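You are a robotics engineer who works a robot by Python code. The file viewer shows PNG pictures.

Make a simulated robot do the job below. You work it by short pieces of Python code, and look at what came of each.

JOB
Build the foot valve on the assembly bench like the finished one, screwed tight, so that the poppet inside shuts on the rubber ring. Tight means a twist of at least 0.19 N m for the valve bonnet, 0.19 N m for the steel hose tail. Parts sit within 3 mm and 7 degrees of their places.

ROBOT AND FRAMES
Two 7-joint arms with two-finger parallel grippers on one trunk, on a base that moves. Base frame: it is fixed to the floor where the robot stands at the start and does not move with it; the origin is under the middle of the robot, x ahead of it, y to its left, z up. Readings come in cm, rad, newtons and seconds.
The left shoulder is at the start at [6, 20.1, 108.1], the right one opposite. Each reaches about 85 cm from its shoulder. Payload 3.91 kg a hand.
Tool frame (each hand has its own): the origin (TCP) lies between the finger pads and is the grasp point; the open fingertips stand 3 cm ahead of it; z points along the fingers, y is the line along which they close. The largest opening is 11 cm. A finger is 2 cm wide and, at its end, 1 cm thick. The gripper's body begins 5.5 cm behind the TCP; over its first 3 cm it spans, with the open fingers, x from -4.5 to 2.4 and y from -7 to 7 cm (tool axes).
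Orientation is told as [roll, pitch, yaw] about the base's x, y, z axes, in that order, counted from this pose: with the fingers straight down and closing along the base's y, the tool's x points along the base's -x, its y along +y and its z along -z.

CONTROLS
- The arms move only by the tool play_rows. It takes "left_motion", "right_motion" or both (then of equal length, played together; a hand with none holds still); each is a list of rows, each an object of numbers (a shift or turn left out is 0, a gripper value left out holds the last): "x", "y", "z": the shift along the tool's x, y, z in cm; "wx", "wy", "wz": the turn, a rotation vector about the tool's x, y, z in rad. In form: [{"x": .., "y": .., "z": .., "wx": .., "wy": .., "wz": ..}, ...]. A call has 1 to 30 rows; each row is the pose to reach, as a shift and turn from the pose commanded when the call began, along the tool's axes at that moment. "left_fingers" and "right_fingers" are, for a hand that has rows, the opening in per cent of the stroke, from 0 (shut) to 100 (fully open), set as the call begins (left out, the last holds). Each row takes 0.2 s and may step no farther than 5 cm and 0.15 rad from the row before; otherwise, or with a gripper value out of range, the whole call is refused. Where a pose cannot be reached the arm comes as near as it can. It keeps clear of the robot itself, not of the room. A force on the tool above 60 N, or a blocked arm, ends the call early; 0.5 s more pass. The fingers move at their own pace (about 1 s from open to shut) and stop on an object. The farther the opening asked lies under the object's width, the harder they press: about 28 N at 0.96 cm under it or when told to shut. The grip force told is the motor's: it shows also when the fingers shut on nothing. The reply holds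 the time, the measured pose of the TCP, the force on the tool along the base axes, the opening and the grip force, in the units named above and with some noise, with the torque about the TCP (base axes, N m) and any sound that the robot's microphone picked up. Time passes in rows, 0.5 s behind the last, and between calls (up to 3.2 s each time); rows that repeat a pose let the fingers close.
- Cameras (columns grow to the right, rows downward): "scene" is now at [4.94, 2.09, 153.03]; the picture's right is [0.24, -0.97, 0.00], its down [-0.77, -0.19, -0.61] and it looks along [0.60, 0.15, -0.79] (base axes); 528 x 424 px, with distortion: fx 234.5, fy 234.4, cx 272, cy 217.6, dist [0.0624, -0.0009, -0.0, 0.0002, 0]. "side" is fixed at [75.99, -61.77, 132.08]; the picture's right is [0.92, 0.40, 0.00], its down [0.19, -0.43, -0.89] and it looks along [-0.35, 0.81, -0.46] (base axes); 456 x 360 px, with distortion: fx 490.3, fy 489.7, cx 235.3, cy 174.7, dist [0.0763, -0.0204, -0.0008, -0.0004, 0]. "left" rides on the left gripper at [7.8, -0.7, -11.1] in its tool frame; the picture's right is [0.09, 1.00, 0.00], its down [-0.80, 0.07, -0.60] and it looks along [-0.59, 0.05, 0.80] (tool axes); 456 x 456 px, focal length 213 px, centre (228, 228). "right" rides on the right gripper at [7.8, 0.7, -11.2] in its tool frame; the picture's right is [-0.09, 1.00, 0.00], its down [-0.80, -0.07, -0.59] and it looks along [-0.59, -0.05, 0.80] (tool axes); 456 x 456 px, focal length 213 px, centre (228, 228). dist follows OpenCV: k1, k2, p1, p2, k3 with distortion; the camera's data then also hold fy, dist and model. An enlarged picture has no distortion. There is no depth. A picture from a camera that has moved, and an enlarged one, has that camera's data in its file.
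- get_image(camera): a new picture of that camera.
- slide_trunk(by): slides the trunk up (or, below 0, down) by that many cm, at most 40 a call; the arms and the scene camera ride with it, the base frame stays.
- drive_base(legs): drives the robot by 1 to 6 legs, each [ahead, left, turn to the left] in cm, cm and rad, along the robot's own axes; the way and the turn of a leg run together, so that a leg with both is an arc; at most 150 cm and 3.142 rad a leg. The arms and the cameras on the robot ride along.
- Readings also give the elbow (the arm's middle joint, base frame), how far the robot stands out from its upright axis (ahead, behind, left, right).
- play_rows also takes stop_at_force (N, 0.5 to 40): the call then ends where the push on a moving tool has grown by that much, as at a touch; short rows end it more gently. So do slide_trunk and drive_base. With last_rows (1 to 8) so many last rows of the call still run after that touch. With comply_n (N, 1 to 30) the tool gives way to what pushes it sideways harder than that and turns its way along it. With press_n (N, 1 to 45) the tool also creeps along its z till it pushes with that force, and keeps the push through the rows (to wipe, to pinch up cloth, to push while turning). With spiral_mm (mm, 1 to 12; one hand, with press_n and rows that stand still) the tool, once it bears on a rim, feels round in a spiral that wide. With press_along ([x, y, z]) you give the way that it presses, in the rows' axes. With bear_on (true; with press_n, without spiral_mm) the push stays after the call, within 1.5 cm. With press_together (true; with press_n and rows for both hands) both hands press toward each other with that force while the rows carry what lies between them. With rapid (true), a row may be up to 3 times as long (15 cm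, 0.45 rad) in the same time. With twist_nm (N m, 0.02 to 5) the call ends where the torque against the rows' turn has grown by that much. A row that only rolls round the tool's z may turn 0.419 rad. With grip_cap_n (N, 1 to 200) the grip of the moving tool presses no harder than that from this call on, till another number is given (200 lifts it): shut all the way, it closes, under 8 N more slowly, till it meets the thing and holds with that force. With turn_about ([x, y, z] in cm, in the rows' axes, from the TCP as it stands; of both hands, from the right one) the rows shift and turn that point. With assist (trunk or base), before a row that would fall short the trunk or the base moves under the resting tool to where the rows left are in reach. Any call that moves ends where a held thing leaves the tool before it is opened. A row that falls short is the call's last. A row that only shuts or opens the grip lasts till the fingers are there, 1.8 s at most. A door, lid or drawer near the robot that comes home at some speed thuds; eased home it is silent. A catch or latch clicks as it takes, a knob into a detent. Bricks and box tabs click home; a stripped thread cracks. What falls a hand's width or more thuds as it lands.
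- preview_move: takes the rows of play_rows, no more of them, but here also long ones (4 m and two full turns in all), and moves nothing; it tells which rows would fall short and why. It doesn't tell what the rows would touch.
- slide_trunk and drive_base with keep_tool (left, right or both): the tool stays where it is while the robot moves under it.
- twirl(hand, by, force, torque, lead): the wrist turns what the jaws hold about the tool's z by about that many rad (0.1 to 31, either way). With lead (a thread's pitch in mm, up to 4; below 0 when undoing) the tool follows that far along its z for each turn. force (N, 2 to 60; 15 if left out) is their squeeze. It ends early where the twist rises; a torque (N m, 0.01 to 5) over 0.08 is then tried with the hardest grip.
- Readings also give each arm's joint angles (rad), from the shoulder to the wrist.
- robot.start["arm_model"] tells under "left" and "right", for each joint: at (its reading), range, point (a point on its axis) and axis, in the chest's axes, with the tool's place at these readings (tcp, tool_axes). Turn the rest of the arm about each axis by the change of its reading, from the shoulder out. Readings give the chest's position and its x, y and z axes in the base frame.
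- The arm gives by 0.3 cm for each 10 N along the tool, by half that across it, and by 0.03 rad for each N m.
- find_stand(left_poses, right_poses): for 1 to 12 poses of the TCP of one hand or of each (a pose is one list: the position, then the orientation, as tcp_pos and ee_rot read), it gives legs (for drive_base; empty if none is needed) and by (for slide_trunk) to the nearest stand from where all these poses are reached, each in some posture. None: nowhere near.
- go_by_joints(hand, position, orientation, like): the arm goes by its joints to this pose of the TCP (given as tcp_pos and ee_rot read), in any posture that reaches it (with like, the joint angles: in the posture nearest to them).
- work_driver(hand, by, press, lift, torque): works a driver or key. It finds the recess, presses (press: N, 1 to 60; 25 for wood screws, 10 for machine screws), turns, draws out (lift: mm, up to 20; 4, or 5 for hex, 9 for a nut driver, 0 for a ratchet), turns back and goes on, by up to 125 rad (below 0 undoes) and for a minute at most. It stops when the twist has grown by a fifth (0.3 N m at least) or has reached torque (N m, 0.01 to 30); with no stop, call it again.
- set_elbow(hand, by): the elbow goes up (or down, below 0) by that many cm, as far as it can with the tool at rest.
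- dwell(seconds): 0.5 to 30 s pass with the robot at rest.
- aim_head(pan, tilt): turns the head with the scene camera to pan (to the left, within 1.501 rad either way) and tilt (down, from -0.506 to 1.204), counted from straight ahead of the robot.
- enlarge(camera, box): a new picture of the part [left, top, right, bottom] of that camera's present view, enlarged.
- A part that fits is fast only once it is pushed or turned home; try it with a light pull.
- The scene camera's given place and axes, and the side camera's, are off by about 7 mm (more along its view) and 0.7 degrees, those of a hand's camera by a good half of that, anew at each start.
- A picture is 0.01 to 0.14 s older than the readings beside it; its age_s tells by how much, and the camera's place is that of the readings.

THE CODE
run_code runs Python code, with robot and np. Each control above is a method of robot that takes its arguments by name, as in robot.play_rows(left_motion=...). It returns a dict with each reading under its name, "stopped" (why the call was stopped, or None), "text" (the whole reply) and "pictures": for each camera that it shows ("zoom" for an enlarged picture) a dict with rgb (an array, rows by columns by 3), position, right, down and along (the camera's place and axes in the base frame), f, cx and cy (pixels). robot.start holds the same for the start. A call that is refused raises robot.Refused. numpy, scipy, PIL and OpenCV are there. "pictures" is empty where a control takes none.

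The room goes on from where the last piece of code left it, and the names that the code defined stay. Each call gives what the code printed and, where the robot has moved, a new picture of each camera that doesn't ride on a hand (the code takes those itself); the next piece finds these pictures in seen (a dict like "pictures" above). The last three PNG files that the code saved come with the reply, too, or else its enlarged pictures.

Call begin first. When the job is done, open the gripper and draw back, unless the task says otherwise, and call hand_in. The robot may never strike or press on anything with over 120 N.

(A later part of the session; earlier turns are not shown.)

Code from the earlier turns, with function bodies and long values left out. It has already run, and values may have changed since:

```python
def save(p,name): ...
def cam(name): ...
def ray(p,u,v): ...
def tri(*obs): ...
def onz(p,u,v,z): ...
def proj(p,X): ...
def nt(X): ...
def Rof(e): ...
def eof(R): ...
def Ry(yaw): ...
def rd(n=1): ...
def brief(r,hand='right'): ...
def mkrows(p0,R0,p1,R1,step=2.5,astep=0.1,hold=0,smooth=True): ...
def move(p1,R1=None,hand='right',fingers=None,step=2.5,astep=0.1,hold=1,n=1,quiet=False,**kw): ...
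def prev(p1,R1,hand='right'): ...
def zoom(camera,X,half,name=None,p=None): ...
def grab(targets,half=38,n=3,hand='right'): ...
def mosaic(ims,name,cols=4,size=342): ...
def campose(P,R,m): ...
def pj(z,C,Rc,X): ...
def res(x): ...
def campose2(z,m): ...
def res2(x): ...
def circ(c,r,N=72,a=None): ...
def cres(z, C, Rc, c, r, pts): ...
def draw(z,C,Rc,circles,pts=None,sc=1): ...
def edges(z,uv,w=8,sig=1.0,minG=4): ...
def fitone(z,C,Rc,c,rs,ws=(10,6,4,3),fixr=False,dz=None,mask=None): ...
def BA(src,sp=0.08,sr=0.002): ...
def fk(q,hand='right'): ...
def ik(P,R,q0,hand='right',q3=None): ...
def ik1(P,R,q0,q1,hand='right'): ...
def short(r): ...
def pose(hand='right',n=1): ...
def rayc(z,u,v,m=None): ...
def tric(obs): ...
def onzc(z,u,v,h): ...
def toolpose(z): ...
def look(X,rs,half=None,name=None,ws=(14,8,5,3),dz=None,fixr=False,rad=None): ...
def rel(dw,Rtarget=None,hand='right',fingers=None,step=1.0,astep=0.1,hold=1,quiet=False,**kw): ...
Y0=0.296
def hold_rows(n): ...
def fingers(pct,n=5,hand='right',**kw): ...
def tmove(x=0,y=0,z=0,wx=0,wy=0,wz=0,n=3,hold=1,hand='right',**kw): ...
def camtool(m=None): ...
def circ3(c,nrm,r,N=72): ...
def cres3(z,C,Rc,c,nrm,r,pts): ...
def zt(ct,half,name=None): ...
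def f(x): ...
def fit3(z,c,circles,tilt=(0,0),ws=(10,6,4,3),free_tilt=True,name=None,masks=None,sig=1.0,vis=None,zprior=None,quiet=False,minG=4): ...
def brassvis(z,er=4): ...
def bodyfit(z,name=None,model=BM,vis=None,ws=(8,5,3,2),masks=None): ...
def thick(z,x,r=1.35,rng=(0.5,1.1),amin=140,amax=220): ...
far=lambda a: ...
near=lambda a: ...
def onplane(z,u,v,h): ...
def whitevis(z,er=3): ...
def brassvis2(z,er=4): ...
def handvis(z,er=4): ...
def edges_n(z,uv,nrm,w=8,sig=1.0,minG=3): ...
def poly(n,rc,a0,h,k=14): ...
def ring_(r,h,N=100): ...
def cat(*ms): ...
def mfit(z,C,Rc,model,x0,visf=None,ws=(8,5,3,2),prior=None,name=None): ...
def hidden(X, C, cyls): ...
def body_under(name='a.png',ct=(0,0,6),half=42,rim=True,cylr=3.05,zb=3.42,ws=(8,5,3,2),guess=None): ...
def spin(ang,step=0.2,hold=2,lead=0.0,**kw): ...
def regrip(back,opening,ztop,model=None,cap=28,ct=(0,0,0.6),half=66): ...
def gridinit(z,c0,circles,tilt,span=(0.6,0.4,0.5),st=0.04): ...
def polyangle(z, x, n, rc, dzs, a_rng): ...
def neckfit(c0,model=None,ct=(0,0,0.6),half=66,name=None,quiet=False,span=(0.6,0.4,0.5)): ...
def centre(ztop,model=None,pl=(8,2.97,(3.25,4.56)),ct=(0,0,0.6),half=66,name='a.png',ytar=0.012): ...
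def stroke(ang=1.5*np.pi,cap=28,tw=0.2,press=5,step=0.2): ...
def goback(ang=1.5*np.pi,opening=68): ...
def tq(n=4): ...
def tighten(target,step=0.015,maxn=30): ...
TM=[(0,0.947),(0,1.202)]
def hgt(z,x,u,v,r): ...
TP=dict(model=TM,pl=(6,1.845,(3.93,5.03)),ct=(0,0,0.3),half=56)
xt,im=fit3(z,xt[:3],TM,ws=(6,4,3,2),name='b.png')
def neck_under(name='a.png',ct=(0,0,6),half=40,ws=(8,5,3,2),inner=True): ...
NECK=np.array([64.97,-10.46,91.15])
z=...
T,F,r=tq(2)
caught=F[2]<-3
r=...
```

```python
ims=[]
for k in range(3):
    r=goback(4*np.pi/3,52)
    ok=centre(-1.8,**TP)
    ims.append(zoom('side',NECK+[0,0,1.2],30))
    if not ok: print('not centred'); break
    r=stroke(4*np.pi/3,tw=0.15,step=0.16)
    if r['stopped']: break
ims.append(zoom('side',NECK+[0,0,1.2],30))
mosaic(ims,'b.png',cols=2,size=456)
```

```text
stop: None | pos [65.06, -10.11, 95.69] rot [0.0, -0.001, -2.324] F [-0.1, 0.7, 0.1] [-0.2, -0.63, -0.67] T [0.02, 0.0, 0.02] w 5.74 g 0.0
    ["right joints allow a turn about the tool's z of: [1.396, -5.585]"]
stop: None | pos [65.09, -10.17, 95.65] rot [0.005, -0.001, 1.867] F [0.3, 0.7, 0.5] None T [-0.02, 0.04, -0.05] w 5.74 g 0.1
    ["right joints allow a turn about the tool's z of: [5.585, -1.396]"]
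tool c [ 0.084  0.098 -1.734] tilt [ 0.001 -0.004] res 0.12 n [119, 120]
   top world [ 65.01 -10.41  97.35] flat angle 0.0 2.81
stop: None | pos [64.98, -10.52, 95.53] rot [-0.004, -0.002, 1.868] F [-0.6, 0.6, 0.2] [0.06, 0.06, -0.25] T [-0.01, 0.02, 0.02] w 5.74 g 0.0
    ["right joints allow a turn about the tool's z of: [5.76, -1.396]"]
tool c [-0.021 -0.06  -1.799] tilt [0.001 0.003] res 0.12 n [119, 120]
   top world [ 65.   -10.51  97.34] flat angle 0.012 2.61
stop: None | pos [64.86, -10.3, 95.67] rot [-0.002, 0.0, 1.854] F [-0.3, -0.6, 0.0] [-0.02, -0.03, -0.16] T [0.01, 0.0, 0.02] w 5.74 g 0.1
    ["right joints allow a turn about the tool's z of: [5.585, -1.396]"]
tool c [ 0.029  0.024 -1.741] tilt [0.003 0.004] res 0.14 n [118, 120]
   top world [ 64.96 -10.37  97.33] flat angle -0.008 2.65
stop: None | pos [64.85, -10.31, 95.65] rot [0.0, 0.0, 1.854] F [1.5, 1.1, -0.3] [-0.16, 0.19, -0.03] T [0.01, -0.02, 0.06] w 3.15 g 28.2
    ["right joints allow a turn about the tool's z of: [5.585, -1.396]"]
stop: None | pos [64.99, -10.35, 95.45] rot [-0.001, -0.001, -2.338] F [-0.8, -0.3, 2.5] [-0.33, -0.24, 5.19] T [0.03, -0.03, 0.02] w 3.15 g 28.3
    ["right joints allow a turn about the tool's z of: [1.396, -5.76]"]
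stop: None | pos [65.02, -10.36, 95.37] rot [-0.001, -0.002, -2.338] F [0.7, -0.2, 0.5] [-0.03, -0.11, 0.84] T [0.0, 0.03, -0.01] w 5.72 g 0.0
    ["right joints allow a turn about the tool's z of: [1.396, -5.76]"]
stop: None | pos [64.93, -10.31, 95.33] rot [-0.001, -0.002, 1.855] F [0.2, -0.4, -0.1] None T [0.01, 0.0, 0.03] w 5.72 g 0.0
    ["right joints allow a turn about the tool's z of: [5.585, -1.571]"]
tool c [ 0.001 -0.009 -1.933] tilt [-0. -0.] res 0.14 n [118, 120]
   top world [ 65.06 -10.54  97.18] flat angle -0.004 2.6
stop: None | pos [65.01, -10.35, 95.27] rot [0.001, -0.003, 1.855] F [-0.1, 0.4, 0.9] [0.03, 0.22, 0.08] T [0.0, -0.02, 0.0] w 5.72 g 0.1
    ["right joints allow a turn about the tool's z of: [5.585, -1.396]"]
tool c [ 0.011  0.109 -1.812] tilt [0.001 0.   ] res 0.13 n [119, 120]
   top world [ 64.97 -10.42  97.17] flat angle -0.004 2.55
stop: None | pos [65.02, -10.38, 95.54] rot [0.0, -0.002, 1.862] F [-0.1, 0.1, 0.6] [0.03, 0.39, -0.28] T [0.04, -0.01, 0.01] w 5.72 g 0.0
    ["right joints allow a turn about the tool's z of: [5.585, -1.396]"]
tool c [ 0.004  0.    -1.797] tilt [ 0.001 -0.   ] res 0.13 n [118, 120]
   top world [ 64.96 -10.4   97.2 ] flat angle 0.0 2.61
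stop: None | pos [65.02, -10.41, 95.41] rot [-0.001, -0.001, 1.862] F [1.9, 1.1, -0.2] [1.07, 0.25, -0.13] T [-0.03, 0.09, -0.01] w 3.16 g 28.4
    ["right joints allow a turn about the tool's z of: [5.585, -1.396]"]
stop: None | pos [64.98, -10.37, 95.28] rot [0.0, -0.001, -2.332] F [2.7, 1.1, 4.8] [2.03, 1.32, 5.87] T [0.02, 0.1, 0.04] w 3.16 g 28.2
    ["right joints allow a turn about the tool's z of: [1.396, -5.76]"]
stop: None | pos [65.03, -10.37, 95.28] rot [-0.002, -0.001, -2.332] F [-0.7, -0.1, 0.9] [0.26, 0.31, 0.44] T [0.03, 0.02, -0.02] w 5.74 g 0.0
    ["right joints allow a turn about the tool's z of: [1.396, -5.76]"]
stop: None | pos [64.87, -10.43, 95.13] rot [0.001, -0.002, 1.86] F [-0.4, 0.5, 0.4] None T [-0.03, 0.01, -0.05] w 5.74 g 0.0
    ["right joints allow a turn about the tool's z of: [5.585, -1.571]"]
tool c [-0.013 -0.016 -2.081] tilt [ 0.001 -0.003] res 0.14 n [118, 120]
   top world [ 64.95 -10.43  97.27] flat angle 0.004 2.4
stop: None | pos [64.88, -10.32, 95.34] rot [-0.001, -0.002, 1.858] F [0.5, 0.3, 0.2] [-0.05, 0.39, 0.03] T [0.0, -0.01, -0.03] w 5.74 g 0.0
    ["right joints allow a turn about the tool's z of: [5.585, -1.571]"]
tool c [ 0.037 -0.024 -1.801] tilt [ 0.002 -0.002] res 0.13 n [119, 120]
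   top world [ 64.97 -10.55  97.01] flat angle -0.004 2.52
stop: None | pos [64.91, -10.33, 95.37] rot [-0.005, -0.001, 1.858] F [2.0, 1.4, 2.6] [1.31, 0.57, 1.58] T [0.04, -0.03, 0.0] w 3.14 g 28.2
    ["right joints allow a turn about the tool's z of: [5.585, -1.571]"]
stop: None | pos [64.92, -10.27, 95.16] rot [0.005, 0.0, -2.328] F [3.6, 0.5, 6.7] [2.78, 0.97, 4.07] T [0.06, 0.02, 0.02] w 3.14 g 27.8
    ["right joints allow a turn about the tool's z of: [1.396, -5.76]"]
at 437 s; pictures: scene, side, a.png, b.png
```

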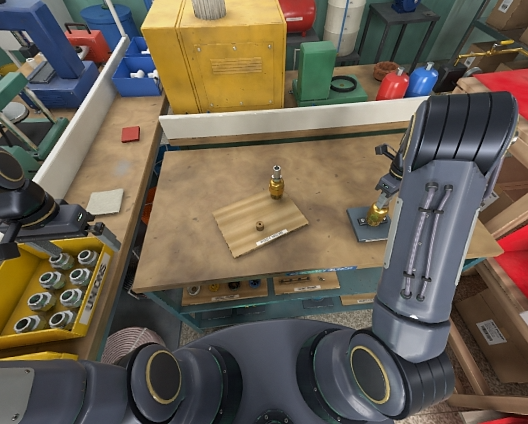

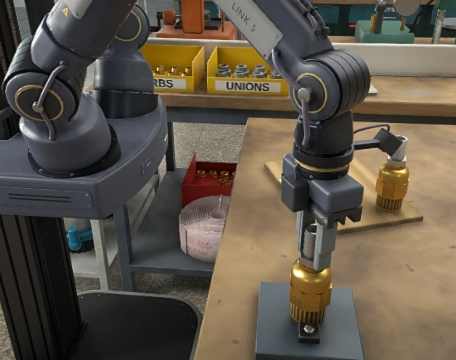

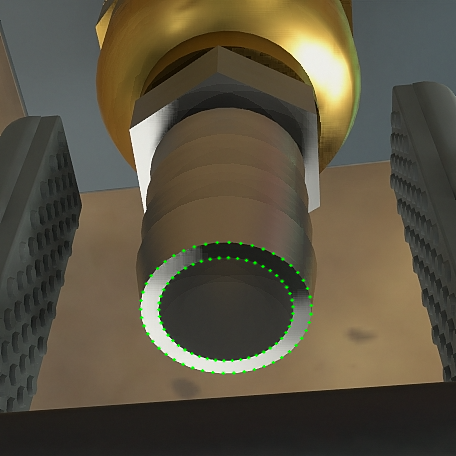

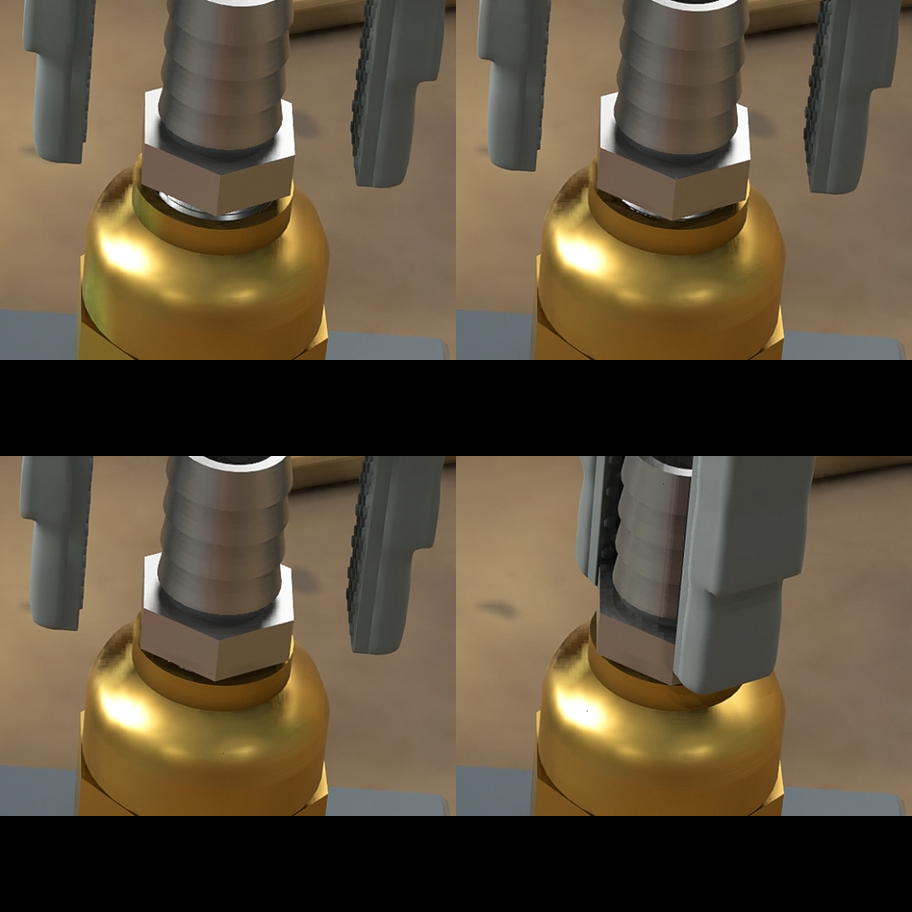

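```python
r=goback(4*np.pi/3,52)
ok=centre(-1.78,**TP); print(ok)
zs=zoom('side',NECK+[0,0,1.2],30,'b.png')
if ok:
    T0z=tq(6)[0]
    r=stroke(2.2,tw=0.15,step=0.08)
    if not r['stopped']: r=spin(2.0,step=0.08,press_n=5,twist_nm=0.15)
    T,F,r=tq(3); print(T.round(2),F.round(1),r['right_ee_rot'])
zs=zoom('side',NECK+[0,0,1.2],30,'c.png')
```

```text
stop: None | pos [64.93, -10.25, 95.2] rot [0.003, -0.001, -2.328] F [0.2, -0.5, -0.2] [0.16, 0.19, -0.12] T [0.04, 0.0, 0.01] w 5.75 g 0.0
    ["right joints allow a turn about the tool's z of: [1.396, -5.76]"]
stop: None | pos [64.92, -10.23, 94.97] rot [0.0, 0.004, 1.856] F [0.4, 0.5, -0.2] None T [-0.01, 0.01, 0.01] w 5.75 g 0.0
    ["right joints allow a turn about the tool's z of: [5.585, -1.571]"]
tool c [ 0.025 -0.025 -2.067] tilt [-0.006 -0.001] res 0.13 n [120, 120]
   top world [ 65.02 -10.48  97.01] flat angle -0.008 2.44
stop: None | pos [64.98, -10.33, 95.31] rot [-0.008, -0.004, 1.864] F [-0.4, -0.4, -0.2] [-0.08, 0.27, -0.08] T [0.03, -0.01, -0.01] w 5.75 g 0.1
    ["right joints allow a turn about the tool's z of: [5.76, -1.396]"]
tool c [ 0.025 -0.025 -1.758] tilt [0.001 0.008] res 0.11 n [119, 120]
   top world [ 64.91 -10.38  96.99] flat angle 0.004 2.34
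stop: None | pos [65.0, -10.34, 95.33] rot [0.003, -0.005, 1.865] F [0.0, 0.3, 0.2] [-0.23, 0.27, 0.28] T [0.0, 0.01, 0.01] w 5.75 g 0.0
    ["right joints allow a turn about the tool's z of: [5.585, -1.571]"]
tool c [ 0.015  0.01  -1.743] tilt [ 0.003 -0.001] res 0.14 n [117, 120]
   top world [ 65.04 -10.39  96.85] flat angle -0.004 2.34
True
stop: None | pos [65.03, -10.38, 95.31] rot [0.005, -0.003, 1.856] F [1.3, -0.1, 1.7] [0.26, -0.05, 1.38] T [-0.02, 0.05, 0.02] w 3.15 g 27.9
    ["right joints allow a turn about the tool's z of: [5.585, -1.571]"]
stop: stopped in row 24 (right hand): the torque grew by the amount asked; the commanded pose is now the measured one | pos [64.95, -10.34, 95.26] rot [0.006, -0.002, 0.072] F [0.7, -0.6, -0.5] None T [0.01, -0.09, -0.17] w 3.15 g 28.2
    ["right joints allow a turn about the tool's z of: [3.84, -3.316]", 'stopped in row 24 (right hand): the torque grew by the amount asked; the commanded pose is now the measured one']
[-0.   -0.06 -0.18] [-0.4  0.1  0.1] [0.006, -0.001, 0.074]
at 455 s; pictures: scene, side, a.png, b.png, c.png
```

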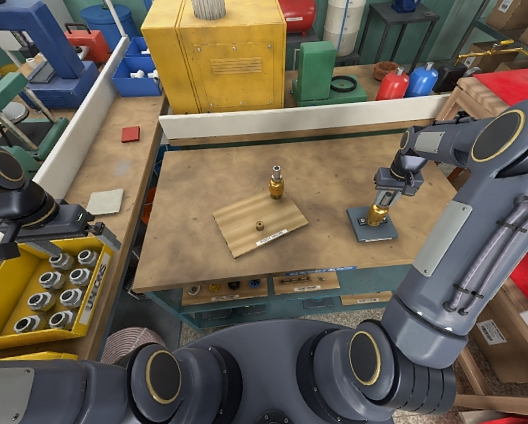

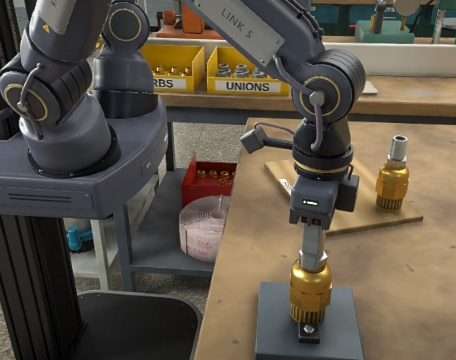

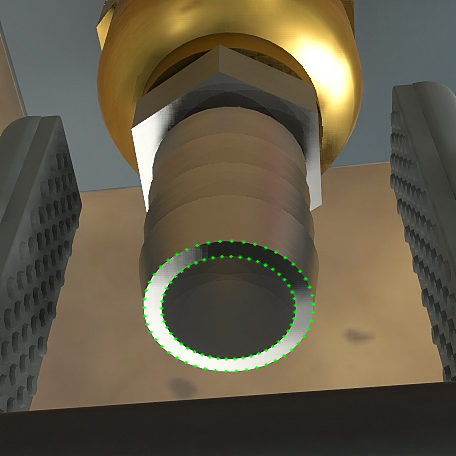

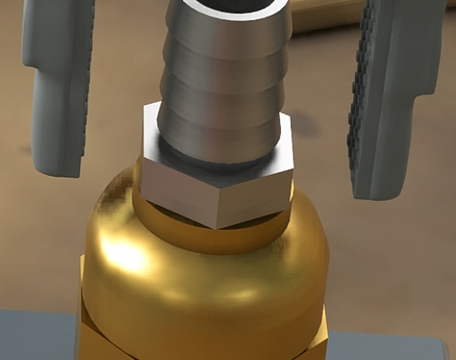

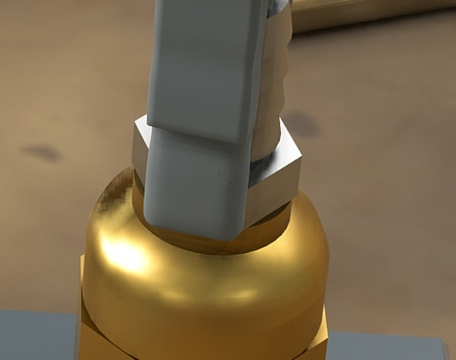

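```python
print(T0z.round(3))
tighten(0.335,step=0.015,maxn=25)
T,F,r=tq(8); print('held',(T-T0z).round(3),r['right_ee_rot'],r['right_width'])
```

```text
[-0.012  0.01   0.015]
start [ 0.02 -0.04 -0.18] [-0.4  0.   0.1] 0.074
0 Tz 0.178 Txy [ 0.02 -0.03] F [-0.3  0.  -0.1] turned 0.004 w 3.15 []
1 Tz 0.172 Txy [ 0.01 -0.05] F [-0.2  0.1 -0.1] turned 0.014 w 3.15 []
2 Tz 0.192 Txy [ 0.   -0.03] F [-0.2 -0.1  0.1] turned 0.034 w 3.15 []
3 Tz 0.205 Txy [-0.01 -0.03] F [-0.2  0.  -0. ] turned 0.047 w 3.15 []
4 Tz 0.198 Txy [ 0.02 -0.02] F [-0.1 -0.2 -0. ] turned 0.062 w 3.15 []
5 Tz 0.218 Txy [ 0.03 -0.03] F [ 0.1  0.  -0.1] turned 0.074 w 3.15 []
6 Tz 0.222 Txy [-0.   -0.02] F [-0.3 -0.1 -0.1] turned 0.092 w 3.15 []
7 Tz 0.222 Txy [-0.   -0.04] F [-0.  -0.3  0.2] turned 0.105 w 3.15 []
8 Tz 0.265 Txy [-0.01 -0.04] F [-0.  -0.1 -0. ] turned 0.123 w 3.15 []
9 Tz 0.242 Txy [ 0.02 -0.06] F [ 0.  -0.2 -0.1] turned 0.136 w 3.15 []
10 Tz 0.278 Txy [ 0.01 -0.04] F [0.  0.  0.2] turned 0.15 w 3.15 []
11 Tz 0.272 Txy [-0.01 -0.06] F [-0.2 -0.3 -0.2] turned 0.164 w 3.15 []
12 Tz 0.278 Txy [ 0.   -0.04] F [-0.2 -0.2 -0. ] turned 0.179 w 3.15 []
13 Tz 0.318 Txy [ 0.01 -0.03] F [-0.9  2.5 -0.1] turned 0.196 w 3.15 []
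14 Tz 0.318 Txy [ 0.   -0.05] F [-0.7  2.8 -0.1] turned 0.209 w 3.15 []
15 Tz 0.312 Txy [-0.   -0.02] F [0.1 0.7 0.2] turned 0.222 w 3.15 []
16 Tz 0.305 Txy [ 0.   -0.04] F [ 0.1 -0.  -0. ] turned 0.24 w 3.15 []
17 Tz 0.335 Txy [ 0.01 -0.04] F [ 0.1 -0.1  0.1] turned 0.255 w 3.15 []
18 Tz 0.345 Txy [ 0.   -0.01] F [-0.2  0.  -0.2] turned 0.267 w 3.15 []
held [ 0.03  -0.042  0.322] [0.003, -0.001, -0.193] 3.15
at 500 s; pictures: scene, side
```

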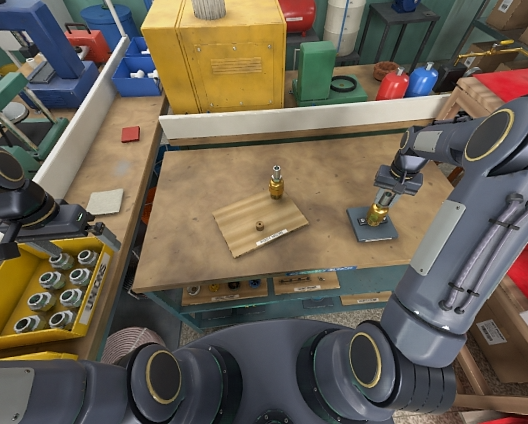

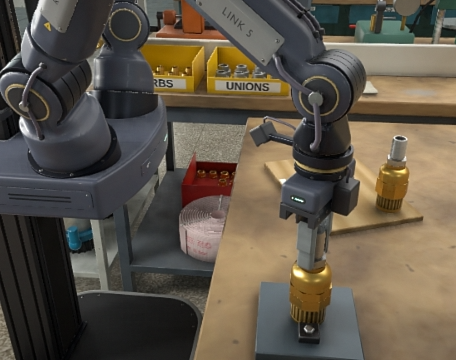

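```python
r=fingers(52,n=5)
x,w,z=neckfit([0,0,-1.78],TM,ct=(0,0,0.3),half=56); print(w.round(2),polyangle(z,x,6,1.845,(3.93,5.03),np.pi/6))
r=tmove(z=-10,n=10)
# put the hand camera straight over the bore
Rn=Ry(Y0); Pc=np.array([64.98,-10.44,0])-Rn@np.array([7.88,0.82,0]); Pc[2]=105
r=move(Pc,Rn,fingers=100)
p=cam('right'); zb=zoom('right',np.array([64.98,-10.44,94]),38,'a.png',p)
r=move([52,-8,114],Ry(Y0))
a=zoom('side',np.array([65,-10.4,90.5]),58); b=zoom('side',np.array([70.9,25.5,89.5]),42)
mosaic([a,b],'b.png',cols=2,size=600)
s1=zoom('scene',np.array([60,25,83]),52,'c.png')
```

```text
stop: None | pos [64.9, -10.43, 95.16] rot [0.004, 0.003, -0.206] F [0.5, 0.1, -0.7] [0.05, -0.08, -0.29] T [-0.01, 0.01, -0.04] w 5.73 g 0.1
    ["right joints allow a turn about the tool's z of: [3.665, -3.491]"]
tool c [-0.026  0.042 -1.72 ] tilt [-0.003 -0.003] res 0.19 n [103, 118]
[ 64.82 -10.48  96.78] (np.float64(-0.027598775598298375), np.float64(2.357389177689549))
stop: None | pos [64.95, -10.36, 105.15] rot [0.004, 0.003, -0.206] F [-0.3, -0.2, -0.7] None T [0.02, 0.02, -0.01] w 5.73 g 0.3
    ["right joints allow a turn about the tool's z of: [3.665, -3.491]"]
stop: None | pos [72.59, -8.96, 104.97] rot [-0.001, -0.005, 0.298] F [-0.1, -0.1, -0.2] None T [0.0, 0.0, -0.01] w 10.98 g 0.0
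    ["right joints allow a turn about the tool's z of: [3.665, -2.967]"]
stop: None | pos [52.08, -7.98, 113.98] rot [-0.001, 0.002, 0.294] F [0.3, -0.1, 0.2] None T [0.04, 0.02, 0.0] w 10.98 g 0.1
    ["right joints allow a turn about the tool's z of: [2.967, -2.793]"]
at 510 s; pictures: scene, side, a.png, b.png, c.png
```

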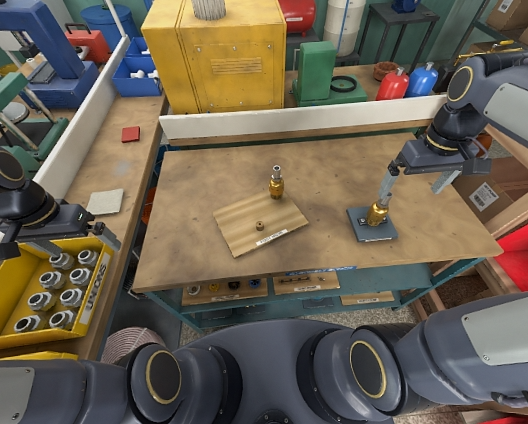

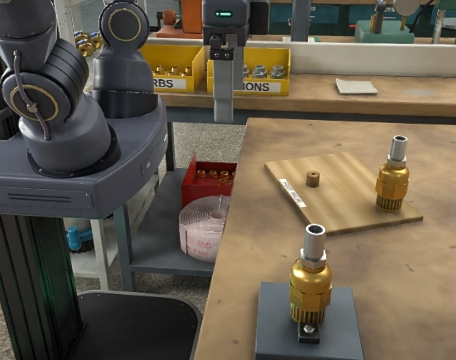

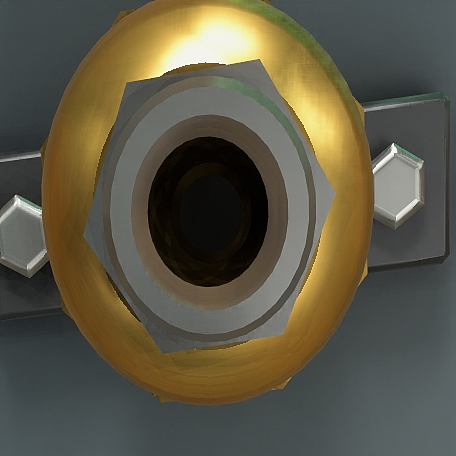

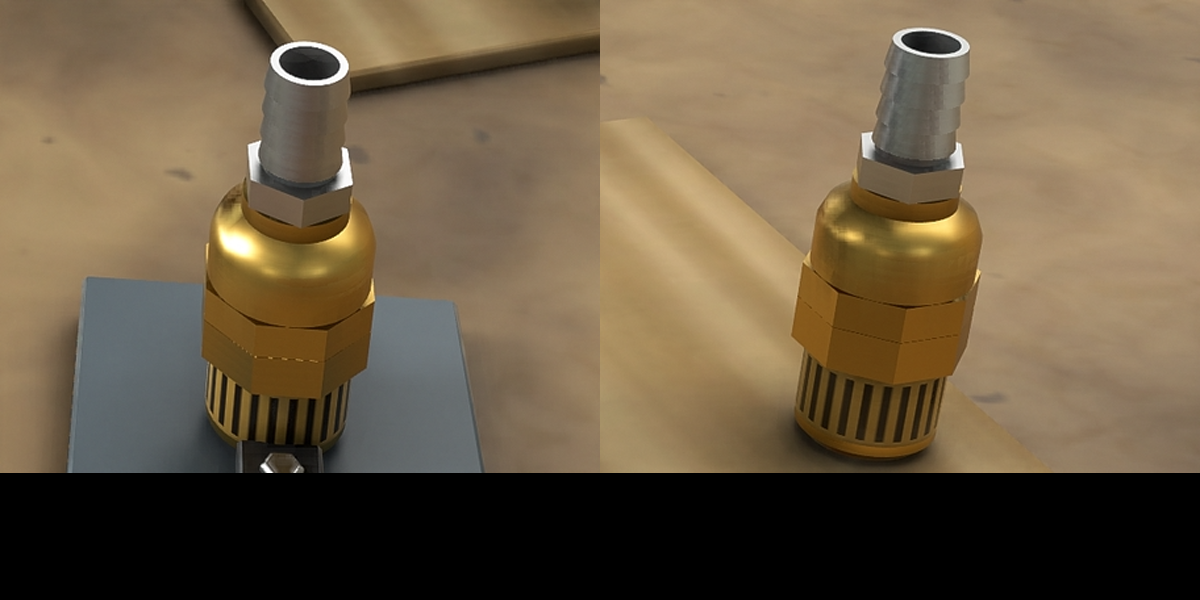

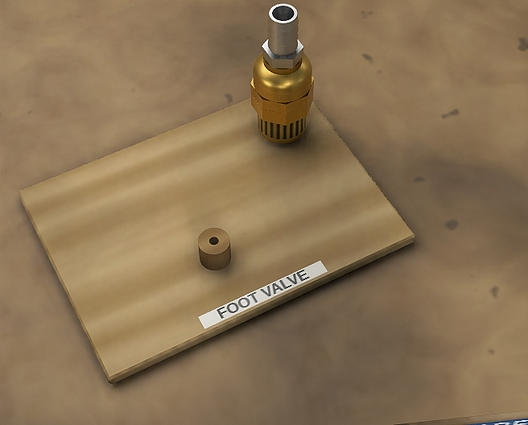

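Request:
hand_in()

```text
Handed in.
```

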